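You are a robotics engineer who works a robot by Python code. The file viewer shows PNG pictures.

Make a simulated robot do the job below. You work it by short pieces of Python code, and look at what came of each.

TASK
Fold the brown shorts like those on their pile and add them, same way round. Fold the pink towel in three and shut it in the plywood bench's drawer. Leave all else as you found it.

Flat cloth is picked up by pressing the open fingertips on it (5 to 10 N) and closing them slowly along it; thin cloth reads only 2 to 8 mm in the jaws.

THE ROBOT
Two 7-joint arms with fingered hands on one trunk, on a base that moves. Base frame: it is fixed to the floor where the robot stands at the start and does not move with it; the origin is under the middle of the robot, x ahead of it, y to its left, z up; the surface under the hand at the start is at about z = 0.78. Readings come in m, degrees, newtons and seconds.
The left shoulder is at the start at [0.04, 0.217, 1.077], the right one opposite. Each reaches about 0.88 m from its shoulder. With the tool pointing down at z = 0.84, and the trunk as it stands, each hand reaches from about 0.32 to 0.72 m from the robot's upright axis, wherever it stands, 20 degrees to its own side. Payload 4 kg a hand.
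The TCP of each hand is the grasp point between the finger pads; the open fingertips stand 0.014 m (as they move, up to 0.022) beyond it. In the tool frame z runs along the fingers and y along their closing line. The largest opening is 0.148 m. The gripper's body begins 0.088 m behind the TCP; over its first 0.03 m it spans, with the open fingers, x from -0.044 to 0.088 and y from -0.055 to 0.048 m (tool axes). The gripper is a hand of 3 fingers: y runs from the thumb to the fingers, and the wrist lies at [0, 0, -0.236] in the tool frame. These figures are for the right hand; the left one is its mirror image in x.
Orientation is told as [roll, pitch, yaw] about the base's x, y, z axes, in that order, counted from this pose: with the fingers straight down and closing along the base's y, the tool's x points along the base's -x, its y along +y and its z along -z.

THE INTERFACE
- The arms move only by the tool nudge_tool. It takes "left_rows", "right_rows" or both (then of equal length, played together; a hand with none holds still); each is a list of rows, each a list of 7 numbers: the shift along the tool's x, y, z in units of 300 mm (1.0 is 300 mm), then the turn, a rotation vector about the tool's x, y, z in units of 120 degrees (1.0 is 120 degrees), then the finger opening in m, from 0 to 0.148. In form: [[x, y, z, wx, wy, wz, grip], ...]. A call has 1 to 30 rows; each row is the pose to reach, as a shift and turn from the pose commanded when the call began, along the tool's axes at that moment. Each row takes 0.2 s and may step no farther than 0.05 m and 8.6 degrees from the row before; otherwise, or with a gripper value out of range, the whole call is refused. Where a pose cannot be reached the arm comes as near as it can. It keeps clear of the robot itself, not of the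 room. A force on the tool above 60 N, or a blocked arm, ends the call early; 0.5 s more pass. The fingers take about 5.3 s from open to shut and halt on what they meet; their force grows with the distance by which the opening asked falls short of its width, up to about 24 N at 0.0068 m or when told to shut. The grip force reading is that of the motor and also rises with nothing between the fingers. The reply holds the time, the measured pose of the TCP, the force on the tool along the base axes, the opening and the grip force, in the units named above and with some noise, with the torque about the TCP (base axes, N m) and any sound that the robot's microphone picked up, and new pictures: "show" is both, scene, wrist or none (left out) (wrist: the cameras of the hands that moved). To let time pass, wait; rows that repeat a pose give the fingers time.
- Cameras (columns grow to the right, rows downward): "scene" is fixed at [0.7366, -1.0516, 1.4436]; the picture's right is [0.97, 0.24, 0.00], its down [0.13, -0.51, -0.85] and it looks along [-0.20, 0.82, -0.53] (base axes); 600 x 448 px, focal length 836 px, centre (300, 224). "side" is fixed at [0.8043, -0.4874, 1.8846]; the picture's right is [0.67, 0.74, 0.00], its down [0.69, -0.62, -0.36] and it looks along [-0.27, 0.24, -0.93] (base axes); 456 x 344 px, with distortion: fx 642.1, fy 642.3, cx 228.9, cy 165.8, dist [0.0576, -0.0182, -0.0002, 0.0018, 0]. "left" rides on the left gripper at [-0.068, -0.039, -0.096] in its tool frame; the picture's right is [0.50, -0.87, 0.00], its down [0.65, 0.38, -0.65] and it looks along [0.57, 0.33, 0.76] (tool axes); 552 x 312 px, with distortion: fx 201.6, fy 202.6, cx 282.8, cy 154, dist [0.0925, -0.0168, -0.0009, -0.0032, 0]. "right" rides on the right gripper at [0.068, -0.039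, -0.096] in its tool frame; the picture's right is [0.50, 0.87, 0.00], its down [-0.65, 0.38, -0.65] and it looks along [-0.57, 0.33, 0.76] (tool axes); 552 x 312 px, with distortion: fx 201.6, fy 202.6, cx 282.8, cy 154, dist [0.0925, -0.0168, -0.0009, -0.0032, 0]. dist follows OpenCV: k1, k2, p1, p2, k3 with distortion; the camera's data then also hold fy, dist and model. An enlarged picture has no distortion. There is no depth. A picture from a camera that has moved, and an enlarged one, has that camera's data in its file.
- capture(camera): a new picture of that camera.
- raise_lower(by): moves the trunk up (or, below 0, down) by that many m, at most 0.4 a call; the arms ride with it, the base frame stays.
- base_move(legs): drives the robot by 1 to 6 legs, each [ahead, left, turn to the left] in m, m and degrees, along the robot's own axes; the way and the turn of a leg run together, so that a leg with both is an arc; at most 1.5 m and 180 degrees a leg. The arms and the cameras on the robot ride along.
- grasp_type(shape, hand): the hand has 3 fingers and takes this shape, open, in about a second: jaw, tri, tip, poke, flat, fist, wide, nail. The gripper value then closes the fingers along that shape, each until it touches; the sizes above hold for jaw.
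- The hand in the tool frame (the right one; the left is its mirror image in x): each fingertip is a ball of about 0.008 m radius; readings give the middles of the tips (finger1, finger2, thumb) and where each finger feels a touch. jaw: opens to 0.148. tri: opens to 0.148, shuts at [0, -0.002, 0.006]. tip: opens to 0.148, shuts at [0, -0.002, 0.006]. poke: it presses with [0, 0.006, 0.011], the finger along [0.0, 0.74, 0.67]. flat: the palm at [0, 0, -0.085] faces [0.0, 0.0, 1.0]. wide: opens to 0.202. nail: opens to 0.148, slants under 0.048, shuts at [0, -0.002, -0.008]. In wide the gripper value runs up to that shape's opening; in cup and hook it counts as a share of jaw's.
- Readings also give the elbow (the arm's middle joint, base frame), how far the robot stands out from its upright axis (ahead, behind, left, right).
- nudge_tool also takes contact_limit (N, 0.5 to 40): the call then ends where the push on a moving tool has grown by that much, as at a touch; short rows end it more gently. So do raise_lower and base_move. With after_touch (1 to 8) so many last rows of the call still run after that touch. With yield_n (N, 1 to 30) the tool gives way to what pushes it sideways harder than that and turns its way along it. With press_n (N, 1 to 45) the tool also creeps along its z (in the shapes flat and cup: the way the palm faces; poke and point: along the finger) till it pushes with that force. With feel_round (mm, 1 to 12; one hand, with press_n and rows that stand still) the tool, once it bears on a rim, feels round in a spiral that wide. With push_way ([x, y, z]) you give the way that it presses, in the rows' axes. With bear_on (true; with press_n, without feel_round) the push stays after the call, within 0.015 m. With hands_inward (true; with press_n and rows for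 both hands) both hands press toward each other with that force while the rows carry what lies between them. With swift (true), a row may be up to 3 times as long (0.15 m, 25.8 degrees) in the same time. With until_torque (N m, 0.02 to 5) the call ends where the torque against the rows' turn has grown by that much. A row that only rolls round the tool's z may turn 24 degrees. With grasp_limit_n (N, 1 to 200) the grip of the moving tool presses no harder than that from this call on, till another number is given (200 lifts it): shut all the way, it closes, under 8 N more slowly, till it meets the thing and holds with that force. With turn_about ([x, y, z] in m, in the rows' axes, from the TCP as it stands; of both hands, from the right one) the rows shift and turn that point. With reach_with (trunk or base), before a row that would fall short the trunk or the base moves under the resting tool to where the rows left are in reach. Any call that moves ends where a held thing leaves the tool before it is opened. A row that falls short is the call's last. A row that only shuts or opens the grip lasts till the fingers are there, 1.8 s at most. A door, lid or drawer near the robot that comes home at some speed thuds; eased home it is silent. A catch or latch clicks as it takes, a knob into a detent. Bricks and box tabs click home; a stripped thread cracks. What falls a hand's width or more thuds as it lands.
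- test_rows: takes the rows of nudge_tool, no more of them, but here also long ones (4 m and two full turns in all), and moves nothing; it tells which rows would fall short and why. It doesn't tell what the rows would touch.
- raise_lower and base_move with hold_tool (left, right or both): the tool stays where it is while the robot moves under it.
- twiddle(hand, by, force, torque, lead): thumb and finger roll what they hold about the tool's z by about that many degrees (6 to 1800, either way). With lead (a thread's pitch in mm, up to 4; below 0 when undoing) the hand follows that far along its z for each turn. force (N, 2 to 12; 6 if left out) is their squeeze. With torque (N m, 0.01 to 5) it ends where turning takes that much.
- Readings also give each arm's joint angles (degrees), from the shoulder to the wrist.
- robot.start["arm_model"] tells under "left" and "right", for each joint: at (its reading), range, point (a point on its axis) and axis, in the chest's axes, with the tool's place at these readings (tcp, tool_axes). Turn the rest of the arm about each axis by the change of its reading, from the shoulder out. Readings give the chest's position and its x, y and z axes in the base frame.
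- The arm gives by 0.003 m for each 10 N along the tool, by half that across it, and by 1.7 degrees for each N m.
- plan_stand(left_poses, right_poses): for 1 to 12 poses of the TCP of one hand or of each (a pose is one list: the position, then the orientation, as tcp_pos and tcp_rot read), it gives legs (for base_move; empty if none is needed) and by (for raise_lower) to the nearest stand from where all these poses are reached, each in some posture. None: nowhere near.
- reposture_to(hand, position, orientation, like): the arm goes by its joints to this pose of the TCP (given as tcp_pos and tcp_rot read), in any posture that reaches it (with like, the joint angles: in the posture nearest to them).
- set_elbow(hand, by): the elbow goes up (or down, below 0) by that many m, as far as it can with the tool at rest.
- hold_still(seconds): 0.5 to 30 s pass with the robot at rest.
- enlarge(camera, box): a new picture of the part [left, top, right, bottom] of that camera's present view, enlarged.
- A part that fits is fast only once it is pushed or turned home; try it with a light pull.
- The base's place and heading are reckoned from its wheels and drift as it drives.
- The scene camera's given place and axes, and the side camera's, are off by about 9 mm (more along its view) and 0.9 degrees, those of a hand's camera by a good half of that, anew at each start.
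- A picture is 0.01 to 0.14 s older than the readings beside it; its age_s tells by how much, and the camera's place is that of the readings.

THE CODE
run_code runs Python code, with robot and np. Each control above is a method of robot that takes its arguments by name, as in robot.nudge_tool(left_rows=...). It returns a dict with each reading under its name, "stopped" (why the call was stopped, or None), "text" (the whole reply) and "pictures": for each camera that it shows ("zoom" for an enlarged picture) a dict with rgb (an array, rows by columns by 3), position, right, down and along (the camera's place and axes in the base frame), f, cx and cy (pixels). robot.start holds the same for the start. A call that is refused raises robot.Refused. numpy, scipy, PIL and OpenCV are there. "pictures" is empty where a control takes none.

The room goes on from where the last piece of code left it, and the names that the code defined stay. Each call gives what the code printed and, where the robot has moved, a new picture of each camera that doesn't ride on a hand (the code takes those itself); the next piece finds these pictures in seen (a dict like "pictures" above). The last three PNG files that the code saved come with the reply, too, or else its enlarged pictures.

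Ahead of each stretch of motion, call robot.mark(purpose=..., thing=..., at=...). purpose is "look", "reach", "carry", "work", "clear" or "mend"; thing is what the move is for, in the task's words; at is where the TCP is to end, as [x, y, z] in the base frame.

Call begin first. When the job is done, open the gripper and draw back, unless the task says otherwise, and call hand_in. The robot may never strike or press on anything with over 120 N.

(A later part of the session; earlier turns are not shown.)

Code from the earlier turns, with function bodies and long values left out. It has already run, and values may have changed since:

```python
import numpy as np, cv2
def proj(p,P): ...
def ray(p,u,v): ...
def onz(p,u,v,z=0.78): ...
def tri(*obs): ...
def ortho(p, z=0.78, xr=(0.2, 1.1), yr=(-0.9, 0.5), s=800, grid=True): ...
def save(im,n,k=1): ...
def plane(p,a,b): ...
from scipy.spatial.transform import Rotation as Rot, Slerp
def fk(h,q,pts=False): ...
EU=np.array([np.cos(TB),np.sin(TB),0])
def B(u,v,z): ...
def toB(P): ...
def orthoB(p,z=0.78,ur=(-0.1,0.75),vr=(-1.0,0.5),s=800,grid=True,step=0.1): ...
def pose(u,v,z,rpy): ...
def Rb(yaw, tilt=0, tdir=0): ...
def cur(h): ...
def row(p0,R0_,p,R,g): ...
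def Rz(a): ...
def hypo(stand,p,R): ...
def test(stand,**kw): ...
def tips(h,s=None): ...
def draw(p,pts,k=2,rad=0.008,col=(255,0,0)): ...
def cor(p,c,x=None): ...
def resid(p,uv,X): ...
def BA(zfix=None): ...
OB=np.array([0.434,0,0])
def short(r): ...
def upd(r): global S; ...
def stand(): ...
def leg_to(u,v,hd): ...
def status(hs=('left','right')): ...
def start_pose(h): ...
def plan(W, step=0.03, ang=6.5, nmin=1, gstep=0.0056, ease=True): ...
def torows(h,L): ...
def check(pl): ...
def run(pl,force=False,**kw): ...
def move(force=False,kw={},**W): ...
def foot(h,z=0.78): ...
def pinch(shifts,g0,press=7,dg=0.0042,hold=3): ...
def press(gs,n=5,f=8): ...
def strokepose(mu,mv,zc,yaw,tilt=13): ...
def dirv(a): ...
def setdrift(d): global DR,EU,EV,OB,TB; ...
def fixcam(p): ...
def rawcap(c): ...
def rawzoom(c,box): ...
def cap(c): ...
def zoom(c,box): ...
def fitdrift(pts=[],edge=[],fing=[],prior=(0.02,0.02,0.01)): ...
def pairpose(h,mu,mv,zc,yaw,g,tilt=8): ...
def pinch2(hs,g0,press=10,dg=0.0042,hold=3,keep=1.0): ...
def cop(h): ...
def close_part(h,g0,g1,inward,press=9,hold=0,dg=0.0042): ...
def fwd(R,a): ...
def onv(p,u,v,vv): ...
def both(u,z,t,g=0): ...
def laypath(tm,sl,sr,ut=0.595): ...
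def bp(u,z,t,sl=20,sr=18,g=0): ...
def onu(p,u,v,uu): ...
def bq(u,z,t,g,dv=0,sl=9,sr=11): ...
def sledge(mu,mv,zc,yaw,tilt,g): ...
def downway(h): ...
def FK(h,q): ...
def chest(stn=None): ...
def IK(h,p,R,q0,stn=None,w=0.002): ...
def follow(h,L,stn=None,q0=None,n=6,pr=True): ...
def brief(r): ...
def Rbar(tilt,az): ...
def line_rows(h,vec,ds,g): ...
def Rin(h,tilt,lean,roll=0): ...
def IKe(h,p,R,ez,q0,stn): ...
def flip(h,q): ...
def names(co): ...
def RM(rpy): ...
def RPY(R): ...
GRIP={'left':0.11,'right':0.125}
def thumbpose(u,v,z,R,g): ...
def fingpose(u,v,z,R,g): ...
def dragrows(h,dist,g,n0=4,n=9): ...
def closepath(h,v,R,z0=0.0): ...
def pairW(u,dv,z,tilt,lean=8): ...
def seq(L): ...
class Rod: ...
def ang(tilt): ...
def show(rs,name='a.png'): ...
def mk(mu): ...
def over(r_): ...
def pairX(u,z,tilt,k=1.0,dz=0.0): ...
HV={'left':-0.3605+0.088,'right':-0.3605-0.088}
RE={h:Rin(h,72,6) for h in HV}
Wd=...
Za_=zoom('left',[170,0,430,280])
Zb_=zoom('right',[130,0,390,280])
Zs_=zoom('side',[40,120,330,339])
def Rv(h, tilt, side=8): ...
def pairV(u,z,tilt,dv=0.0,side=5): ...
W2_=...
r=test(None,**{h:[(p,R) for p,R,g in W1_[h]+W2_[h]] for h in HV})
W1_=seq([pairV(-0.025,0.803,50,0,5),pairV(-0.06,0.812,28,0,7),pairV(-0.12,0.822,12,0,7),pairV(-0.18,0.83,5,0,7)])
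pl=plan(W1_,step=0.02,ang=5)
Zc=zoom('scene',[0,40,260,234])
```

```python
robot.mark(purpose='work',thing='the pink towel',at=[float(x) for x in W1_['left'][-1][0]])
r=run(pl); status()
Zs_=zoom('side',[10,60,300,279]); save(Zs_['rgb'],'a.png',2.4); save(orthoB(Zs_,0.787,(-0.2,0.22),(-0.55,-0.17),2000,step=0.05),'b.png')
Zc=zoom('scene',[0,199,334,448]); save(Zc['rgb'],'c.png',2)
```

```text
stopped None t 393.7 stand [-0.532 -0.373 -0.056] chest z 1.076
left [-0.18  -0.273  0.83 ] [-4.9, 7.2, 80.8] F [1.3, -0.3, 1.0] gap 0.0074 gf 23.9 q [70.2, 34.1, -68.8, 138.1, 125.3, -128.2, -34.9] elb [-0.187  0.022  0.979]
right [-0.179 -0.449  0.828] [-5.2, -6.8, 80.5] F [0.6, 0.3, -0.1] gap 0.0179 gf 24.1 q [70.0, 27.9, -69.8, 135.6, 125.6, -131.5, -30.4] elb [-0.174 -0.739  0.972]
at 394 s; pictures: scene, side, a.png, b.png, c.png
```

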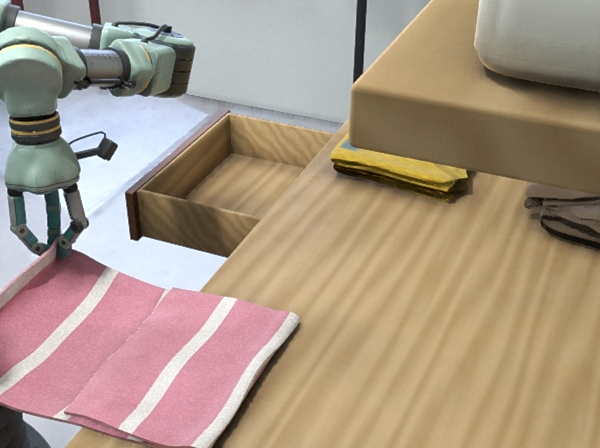

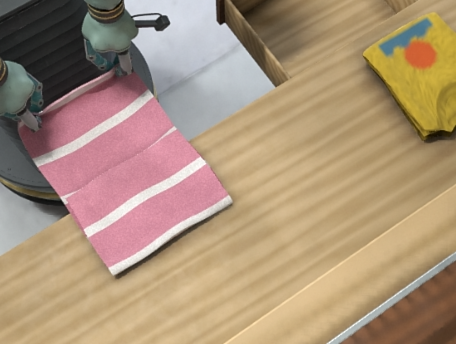

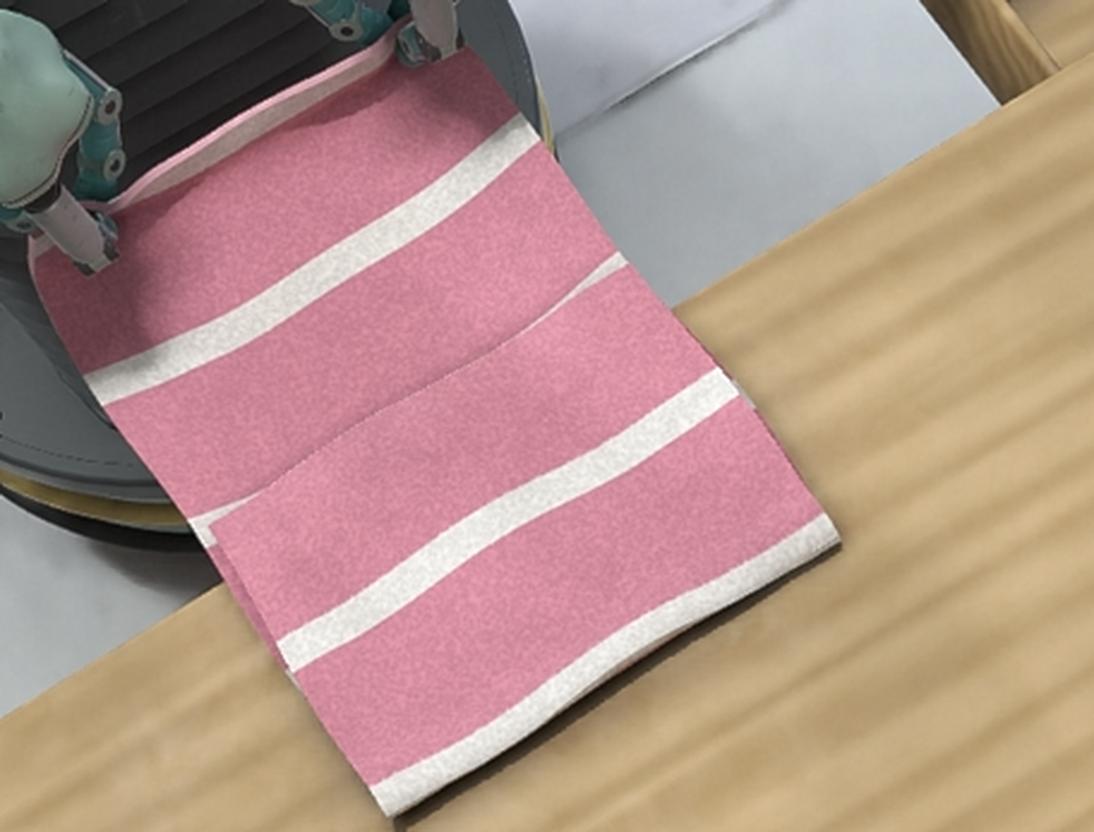

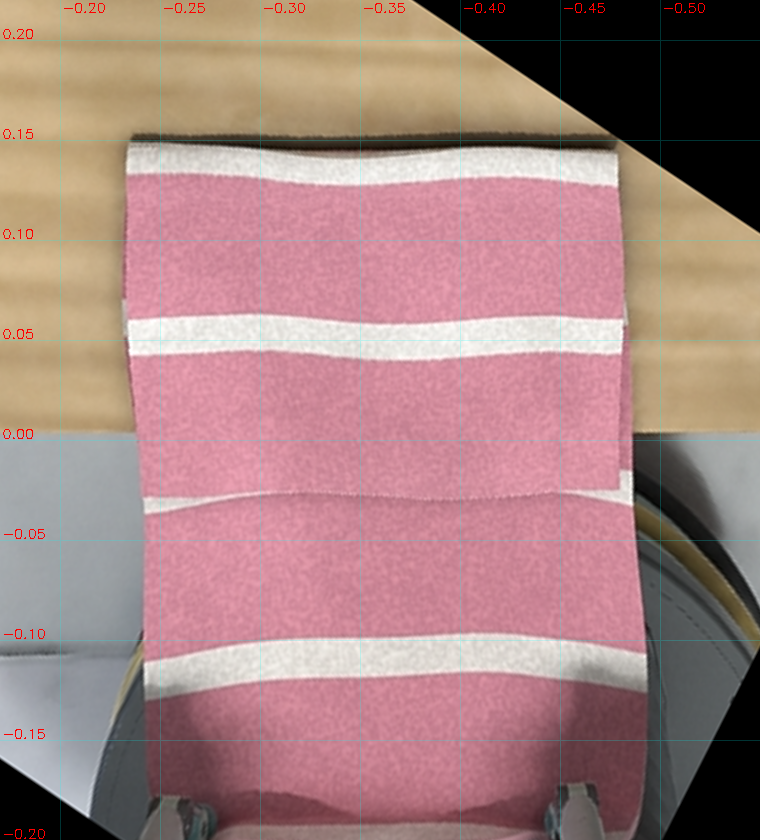

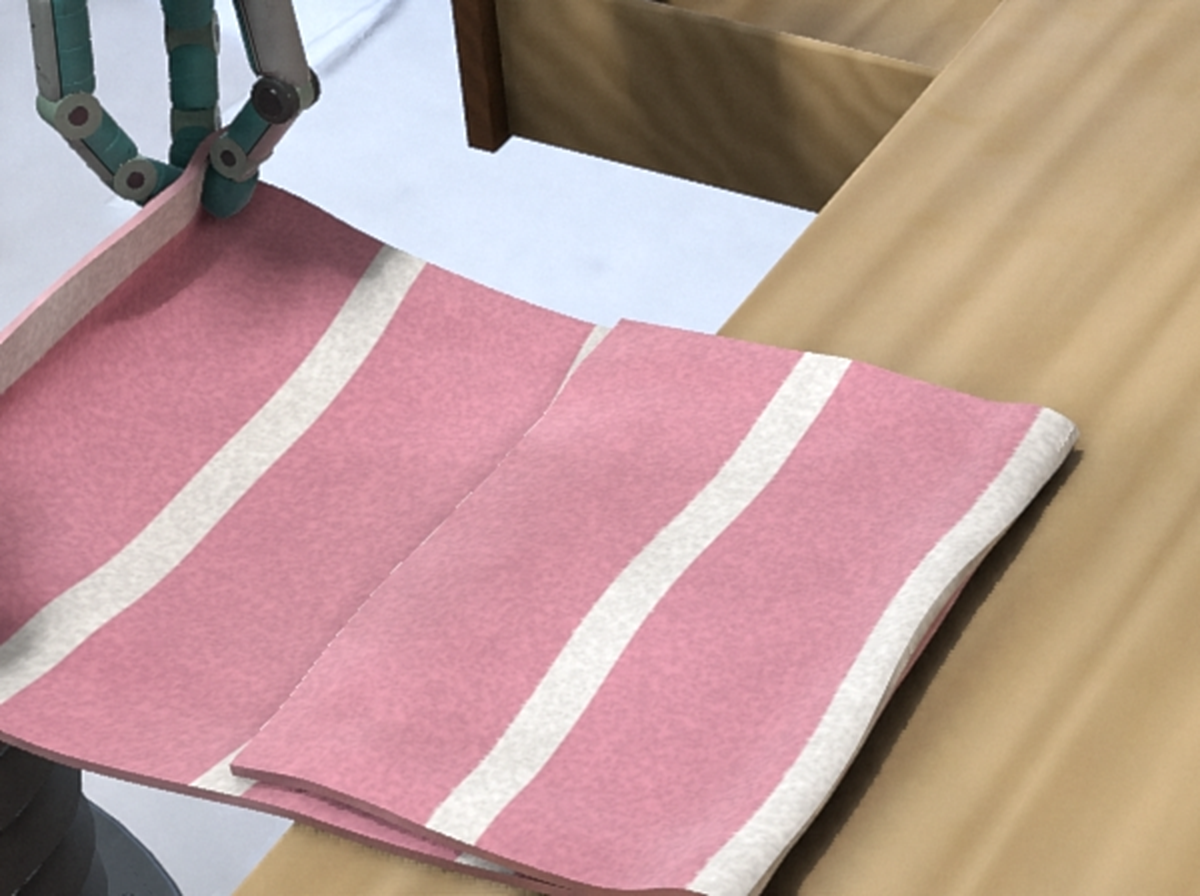

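```python
W2_=seq([pairV(-0.178,0.85,6,0,7),pairV(-0.135,0.90,8,0,7),pairV(-0.04,0.94,6,0.002,7),pairV(0.05,0.905,0,0.004,7),pairV(0.097,0.842,-4,0.005,7)])
robot.mark(purpose='work',thing='the pink towel',at=[float(x) for x in B(0.11,HV['left'],0.81)])
r=move(**W2_,step=0.022); status()
Zs_=zoom('side',[30,100,270,281]); save(Zs_['rgb'],'a.png',2.4)
Zc=zoom('scene',[0,199,334,448]); save(Zc['rgb'],'b.png',2)
L=cap('left'); Rr=cap('right'); save(np.vstack([L['rgb'],Rr['rgb']]),'c.png',2)
```

```text
stopped None t 399.1 stand [-0.532 -0.373 -0.056] chest z 1.0758
left [ 0.098 -0.268  0.842] [4.1, 7.3, 80.9] F [-0.1, -0.5, 0.2] gap 0.0072 gf 24.4 q [76.6, 11.1, -53.0, 53.2, 117.1, -135.9, -93.6] elb [-0.133 -0.114  1.01 ]
right [ 0.098 -0.443  0.841] [3.7, -7.1, 80.5] F [-0.9, 0.5, -0.3] gap 0.0179 gf 24.1 q [76.6, 4.7, -50.1, 49.2, 112.2, -136.0, -93.4] elb [-0.132 -0.601  1.01 ]
at 399 s; pictures: scene, side, a.png, b.png, c.png
```

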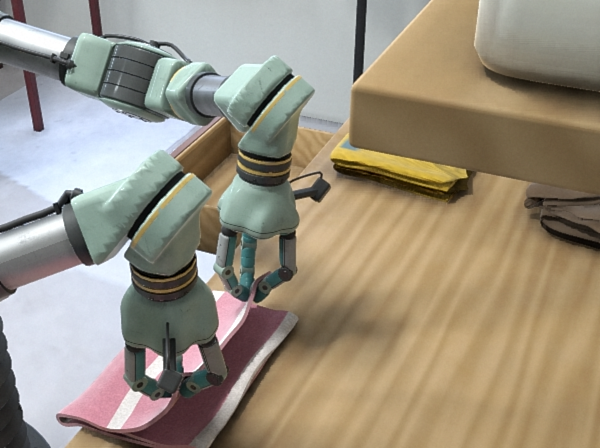

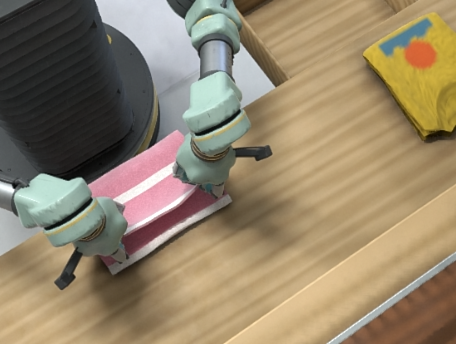

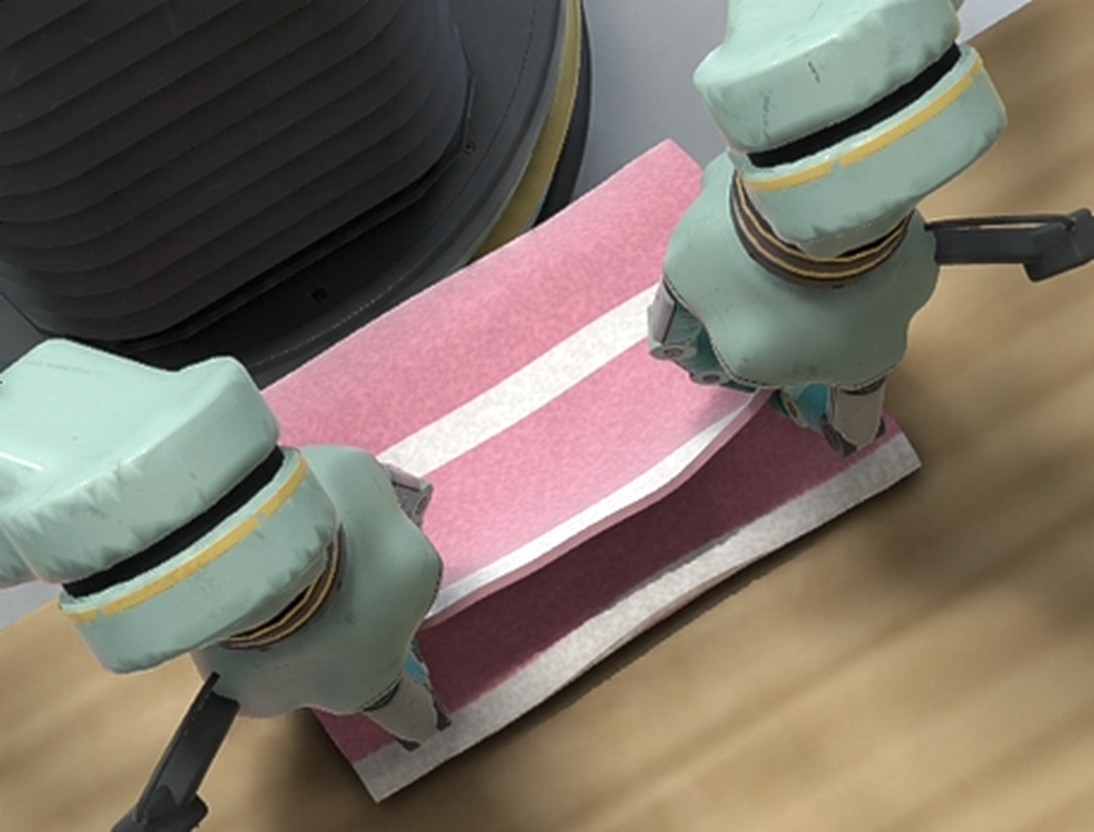

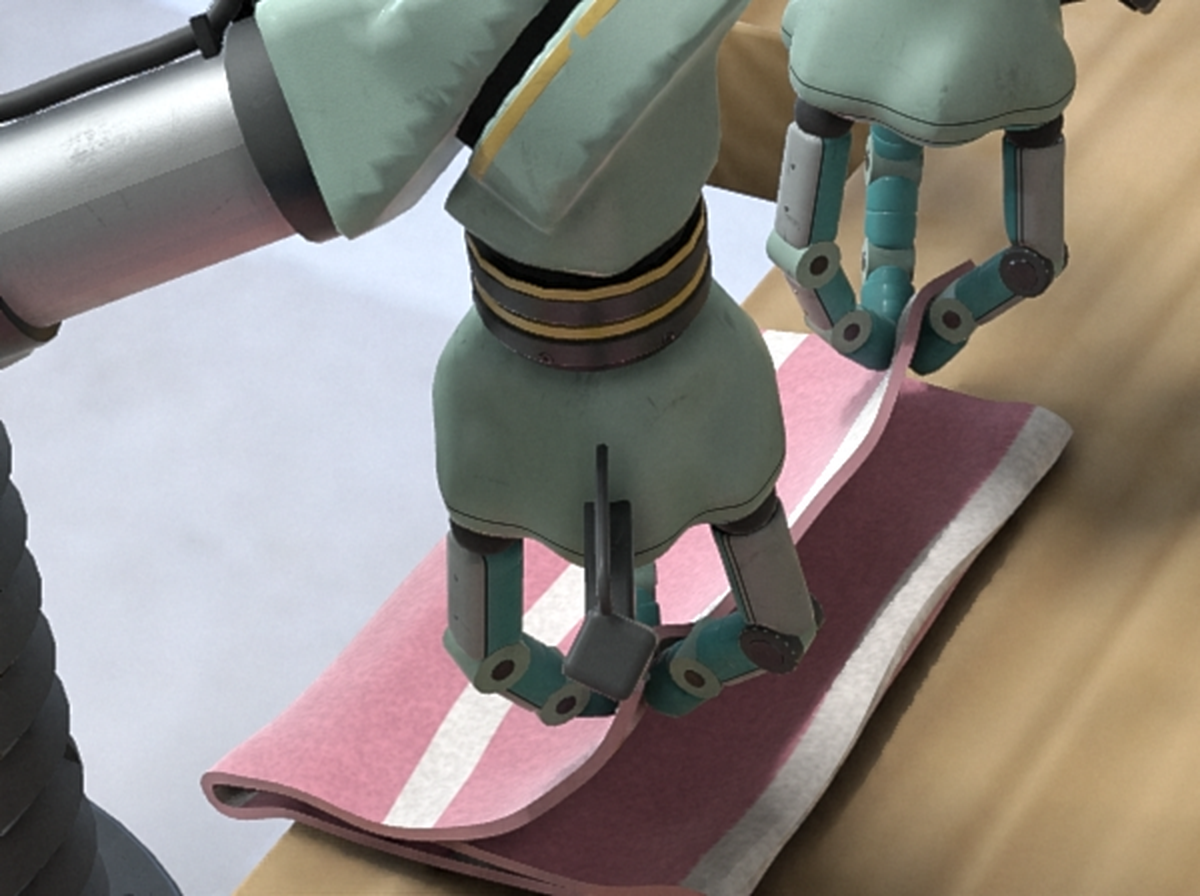

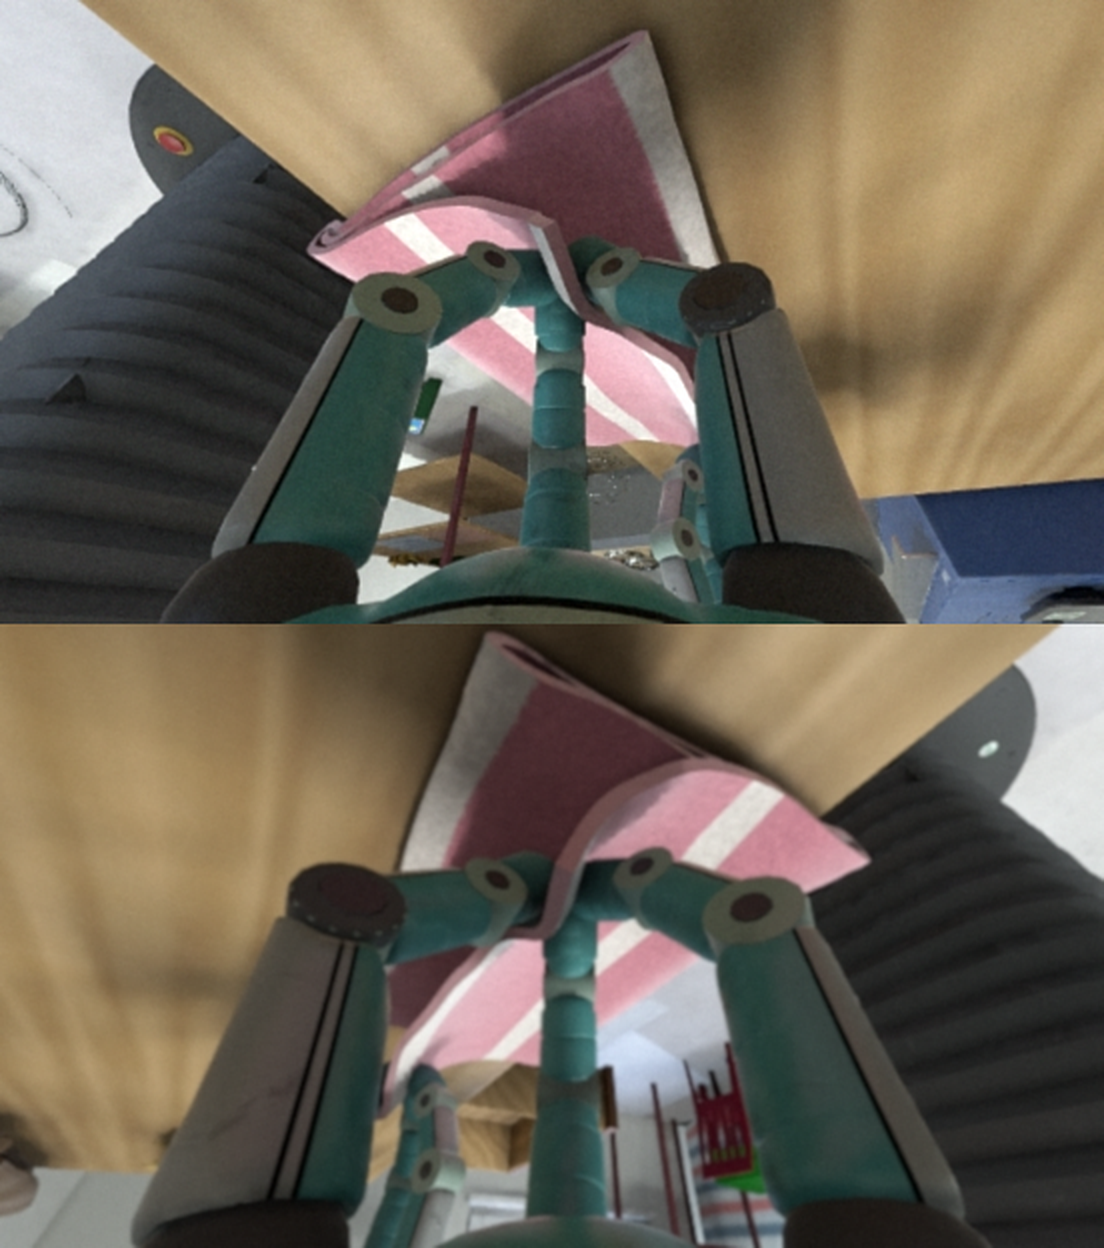

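```python
Za_=zoom('left',[135,70,235,150]); Zc2=zoom('scene',[40,360,158,448])
save(Za_['rgb'],'a.png',2); save(Zc2['rgb'],'b.png',1.8)
save(orthoB(Zs_,0.797,(-0.08,0.2),(-0.55,-0.17),2400,step=0.05),'c.png')
```

```text
at 399 s; pictures: a.png, b.png, c.png
```

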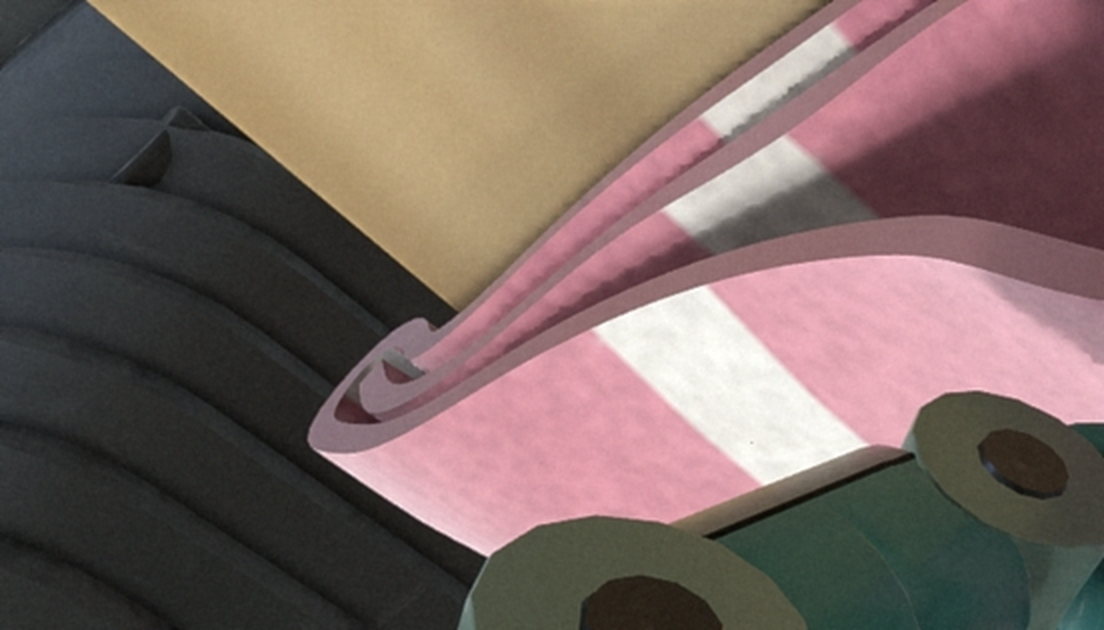

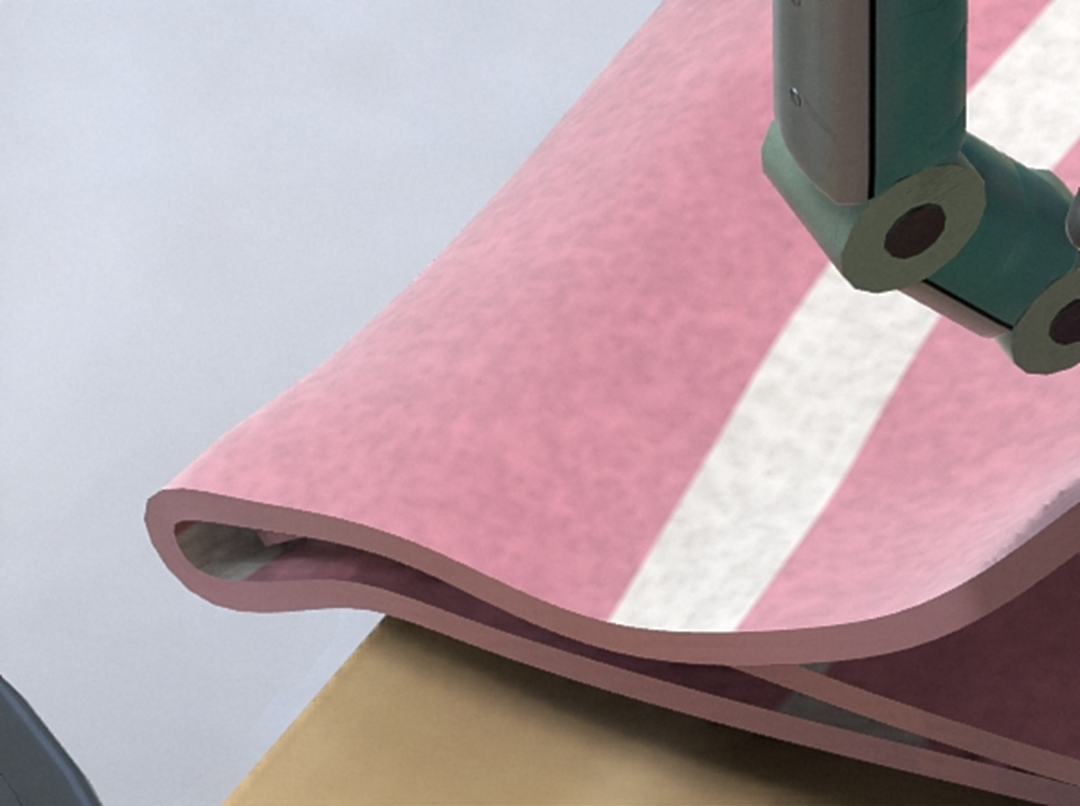

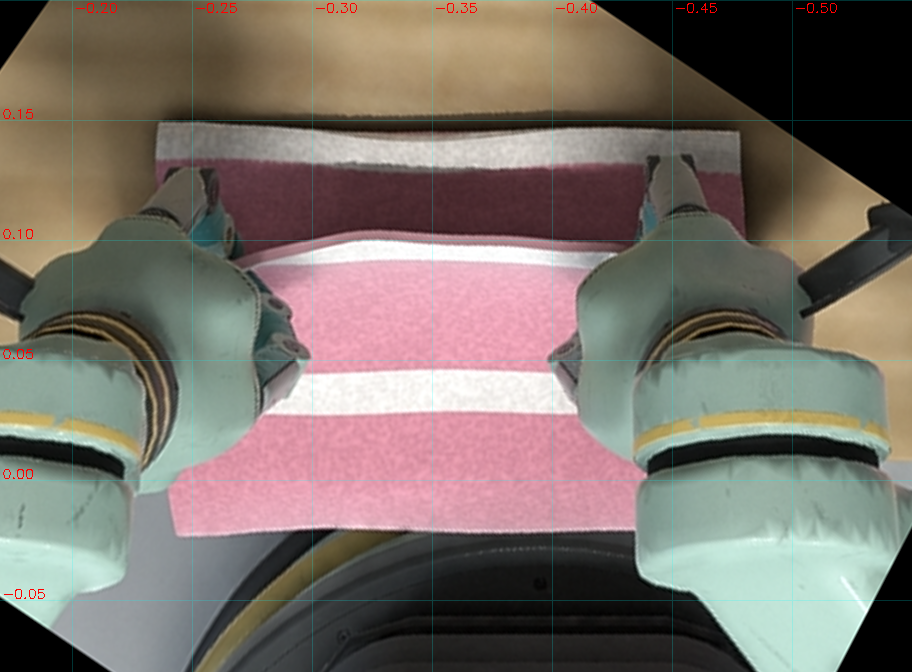

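```python
W3_=seq([pairV(0.107,0.811,-3,0.005,7)])
r=move(**W3_,step=0.012); status()
robot.mark(purpose='clear',thing="the pink towel's last third",at=[float(x) for x in B(0.06,HV['left'],0.89)])
Wd={h:[fingpose(0.108,HV[h]+0.005,0.807,Rv(h,4,5),0.05),fingpose(0.10,HV[h]+0.005,0.835,Rv(h,12,5),0.065),fingpose(0.04,HV[h]+0.005,0.86,Rv(h,30,4),0.08)] for h in HV}
r=move(**Wd,step=0.022); status()
Zs_=zoom('side',[30,100,270,281]); save(orthoB(Zs_,0.792,(-0.08,0.2),(-0.55,-0.17),2400,step=0.05),'a.png')
Zc=zoom('scene',[20,239,300,448]); save(Zc['rgb'],'b.png',2)
L=cap('left'); Rr=cap('right'); save(np.vstack([L['rgb'],Rr['rgb']]),'c.png',2)
```

```text
stopped None t 401.2 stand [-0.532 -0.373 -0.056] chest z 1.0758
left [ 0.107 -0.268  0.811] [3.0, 7.4, 80.6] F [0.3, -0.5, 0.6] gap 0.0072 gf 24.1 q [73.9, 9.7, -51.1, 50.2, 108.7, -130.3, -100.8] elb [-0.134 -0.122  0.994]
right [ 0.108 -0.444  0.81 ] [2.8, -7.1, 80.7] F [-0.6, 0.0, 0.2] gap 0.0179 gf 23.8 q [74.5, 3.2, -48.9, 44.9, 103.6, -129.3, -101.7] elb [-0.134 -0.591  0.998]
stopped None t 406.1 stand [-0.532 -0.373 -0.056] chest z 1.076
left [ 0.058 -0.266  0.877] [-29.9, 4.1, 80.5] F [1.1, 0.5, 0.5] gap 0.0796 gf 0.1 q [67.2, 25.8, -55.7, 107.4, 93.4, -128.1, -71.0] elb [-0.17  -0.024  0.961]
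right [ 0.059 -0.445  0.876] [-30.2, -4.1, 80.8] F [1.9, 0.7, -0.6] gap 0.0796 gf 0.0 q [67.2, 19.2, -56.3, 104.5, 91.8, -130.9, -68.3] elb [-0.161 -0.69   0.956]
at 406 s; pictures: scene, side, a.png, b.png, c.png
```

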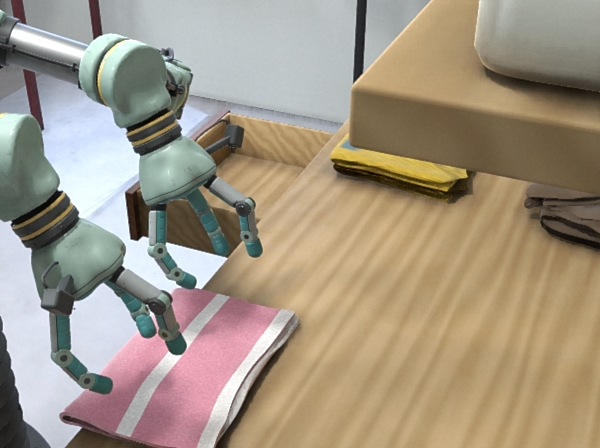

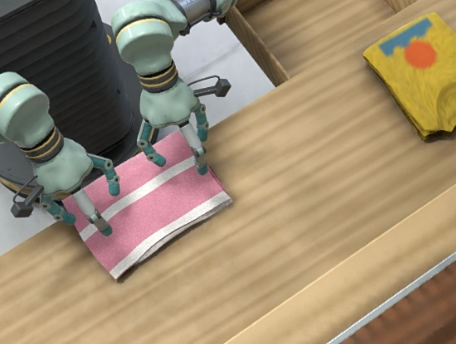

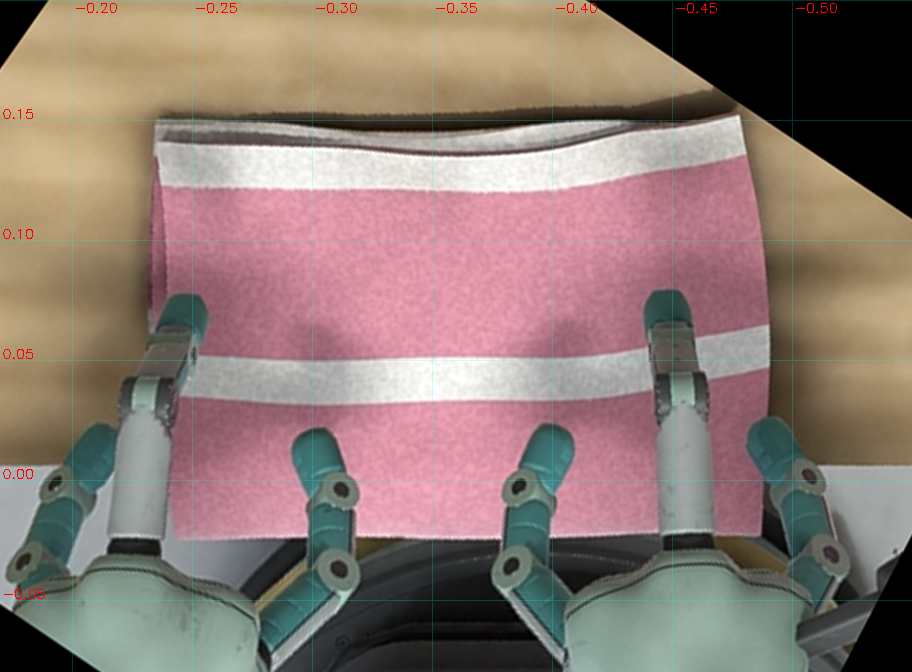

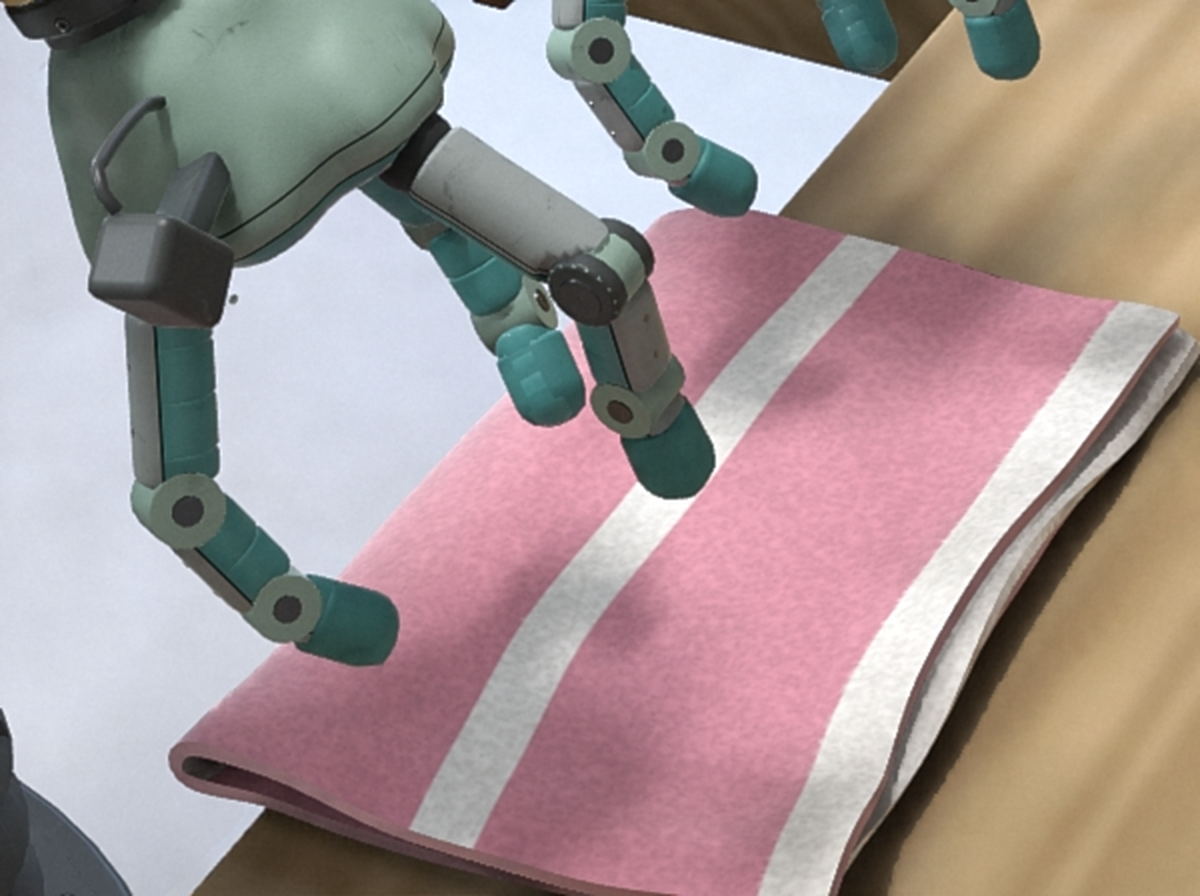

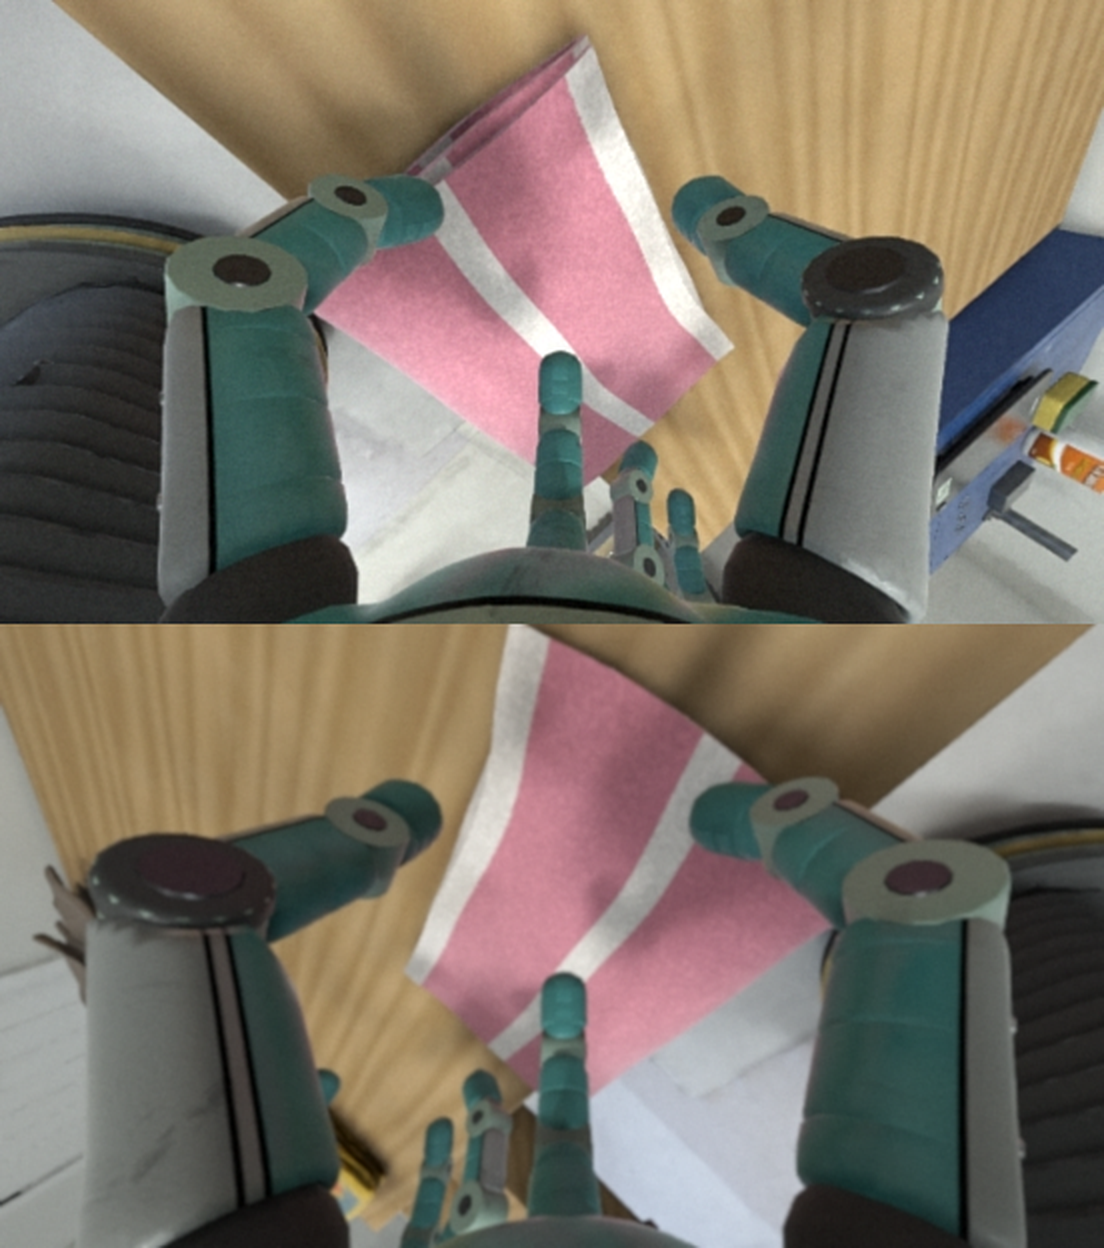

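```python
VT=-0.361; HV={'left':VT+0.078,'right':VT-0.078}
RE={h:Rin(h,70,7) for h in HV}
Wd={h:[fingpose(-0.04,HV[h],0.83,Rin(h,50,7),0.08),fingpose(-0.06,HV[h],0.775,Rin(h,62,7),0.082),fingpose(-0.042,HV[h],0.746,RE[h],0.082),fingpose(-0.014,HV[h],0.745,RE[h],0.082)] for h in HV}
pl=plan(Wd,step=0.02); print(brief(check(pl)))
o=follow('left',[(p,R) for p,R,g in pl['left'][1::2]],n=2)
Za_=zoom('left',[130,100,230,200]); Zb_=zoom('right',[350,70,450,170]); Zc2=zoom('scene',[40,370,145,448])
X,e=tri((Zc,169/2,755/2),(Zs_,*proj(Zs_,B(-0.024,-0.486,0.792)))); print(toB(X),e)
```

```text
OK
   [ 0.03 -0.27  0.87] q [  64.   27.  -58.  118.   89. -130.  -66.] err 0.000 0.0 elb [-0.18 -0.01  0.95]
   [-0.01 -0.28  0.86] q [  60.   28.  -62.  129.   80. -133.  -61.] err 0.000 0.0 elb [-0.19 -0.01  0.92]
   [-0.04 -0.28  0.84] q [  53.   30.  -68.  138.   61. -132.  -61.] err 0.000 0.0 elb [-0.22 -0.    0.88]
   [-0.05 -0.28  0.8 ] q [  47.   33.  -81.  138.   32. -120.  -62.] err 0.000 0.0 elb [-0.25  0.02  0.86]
   [-0.04 -0.28  0.77] q [  47.   34.  -91.  130.   11. -108.  -59.] err 0.000 0.0 elb [-0.26  0.02  0.86]
   [-0.01 -0.28  0.77] q [  50.   34.  -91.  125.   11. -103.  -60.] err 0.000 0.0 elb [-0.25  0.02  0.87]
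[-0.025 -0.486  0.788] [np.float64(0.0006394754581715281), np.float64(0.0006394754581714714)]
at 406 s; pictures: scene, side, 715_zoom.png, 716_zoom.png, 717_zoom.png
```

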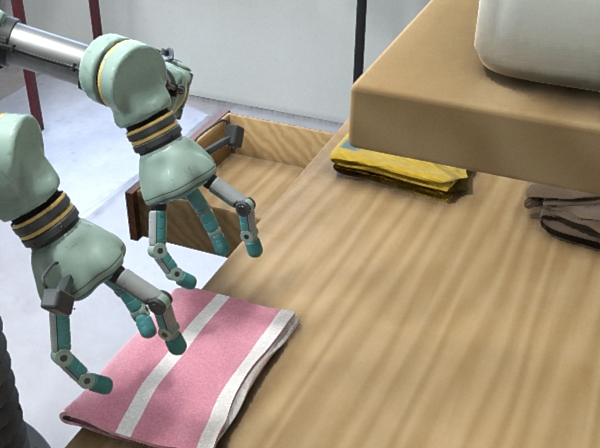

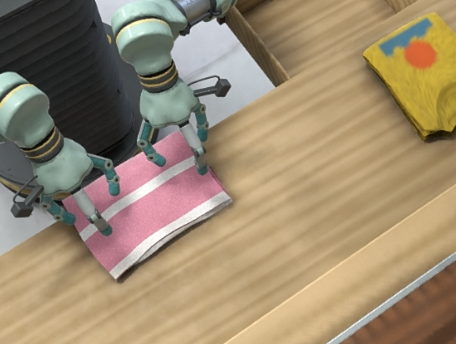

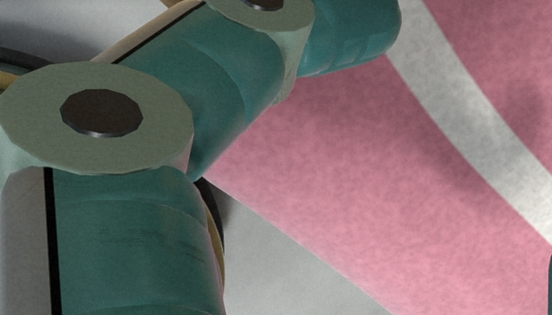

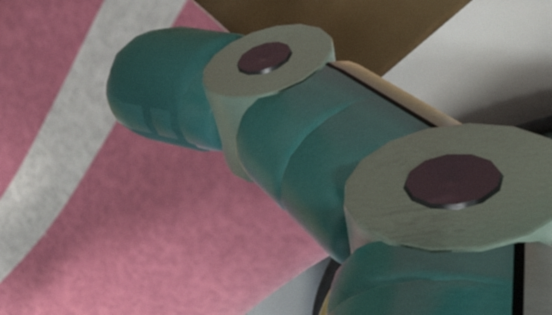

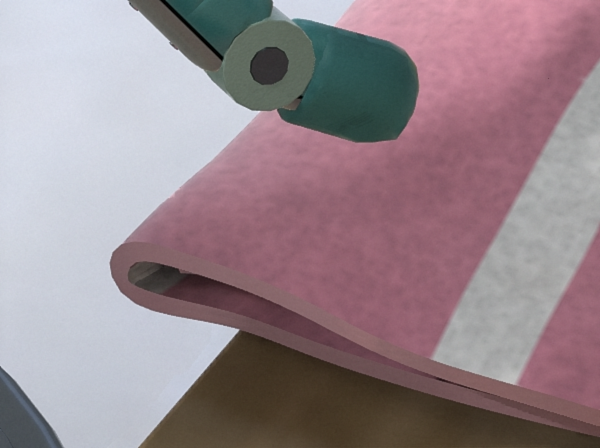

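```python
robot.mark(purpose='reach',thing='the folded pink towel',at=[float(x) for x in B(-0.003,HV['left'],0.80)])
r=run(pl); status()
for h in HV: print(h,[toB(t).round(4) for t in tips(h)])
Za_=zoom('left',[190,0,410,200]); Zb_=zoom('right',[150,0,370,200]); save(Za_['rgb'],'a.png',2); save(Zb_['rgb'],'b.png',2)
Zc=zoom('scene',[0,239,280,448]); save(draw(Zc,list(tips('left'))+list(tips('right')),2),'c.png')
```

```text
stopped None t 409.1 stand [-0.532 -0.373 -0.056] chest z 1.0758
left [-0.011 -0.284  0.77 ] [-70.1, 0.2, 73.5] F [1.6, 0.0, 2.7] gap 0.0811 gf 0.0 q [46.8, 34.4, -87.5, 126.1, 9.9, -101.7, -63.2] elb [-0.256  0.021  0.86 ]
right [-0.011 -0.438  0.769] [-70.1, 0.0, 87.8] F [1.7, 0.7, 1.1] gap 0.0809 gf 0.1 q [50.0, 29.3, -91.6, 123.7, 12.6, -106.1, -59.3] elb [-0.238 -0.745  0.862]
left [array([-0.008, -0.242,  0.745]), array([-0.019, -0.326,  0.745]), array([ 0.011, -0.287,  0.814])]
right [array([-0.009, -0.48 ,  0.745]), array([-0.018, -0.397,  0.744]), array([ 0.011, -0.435,  0.813])]
at 409 s; pictures: scene, side, a.png, b.png, c.png
```

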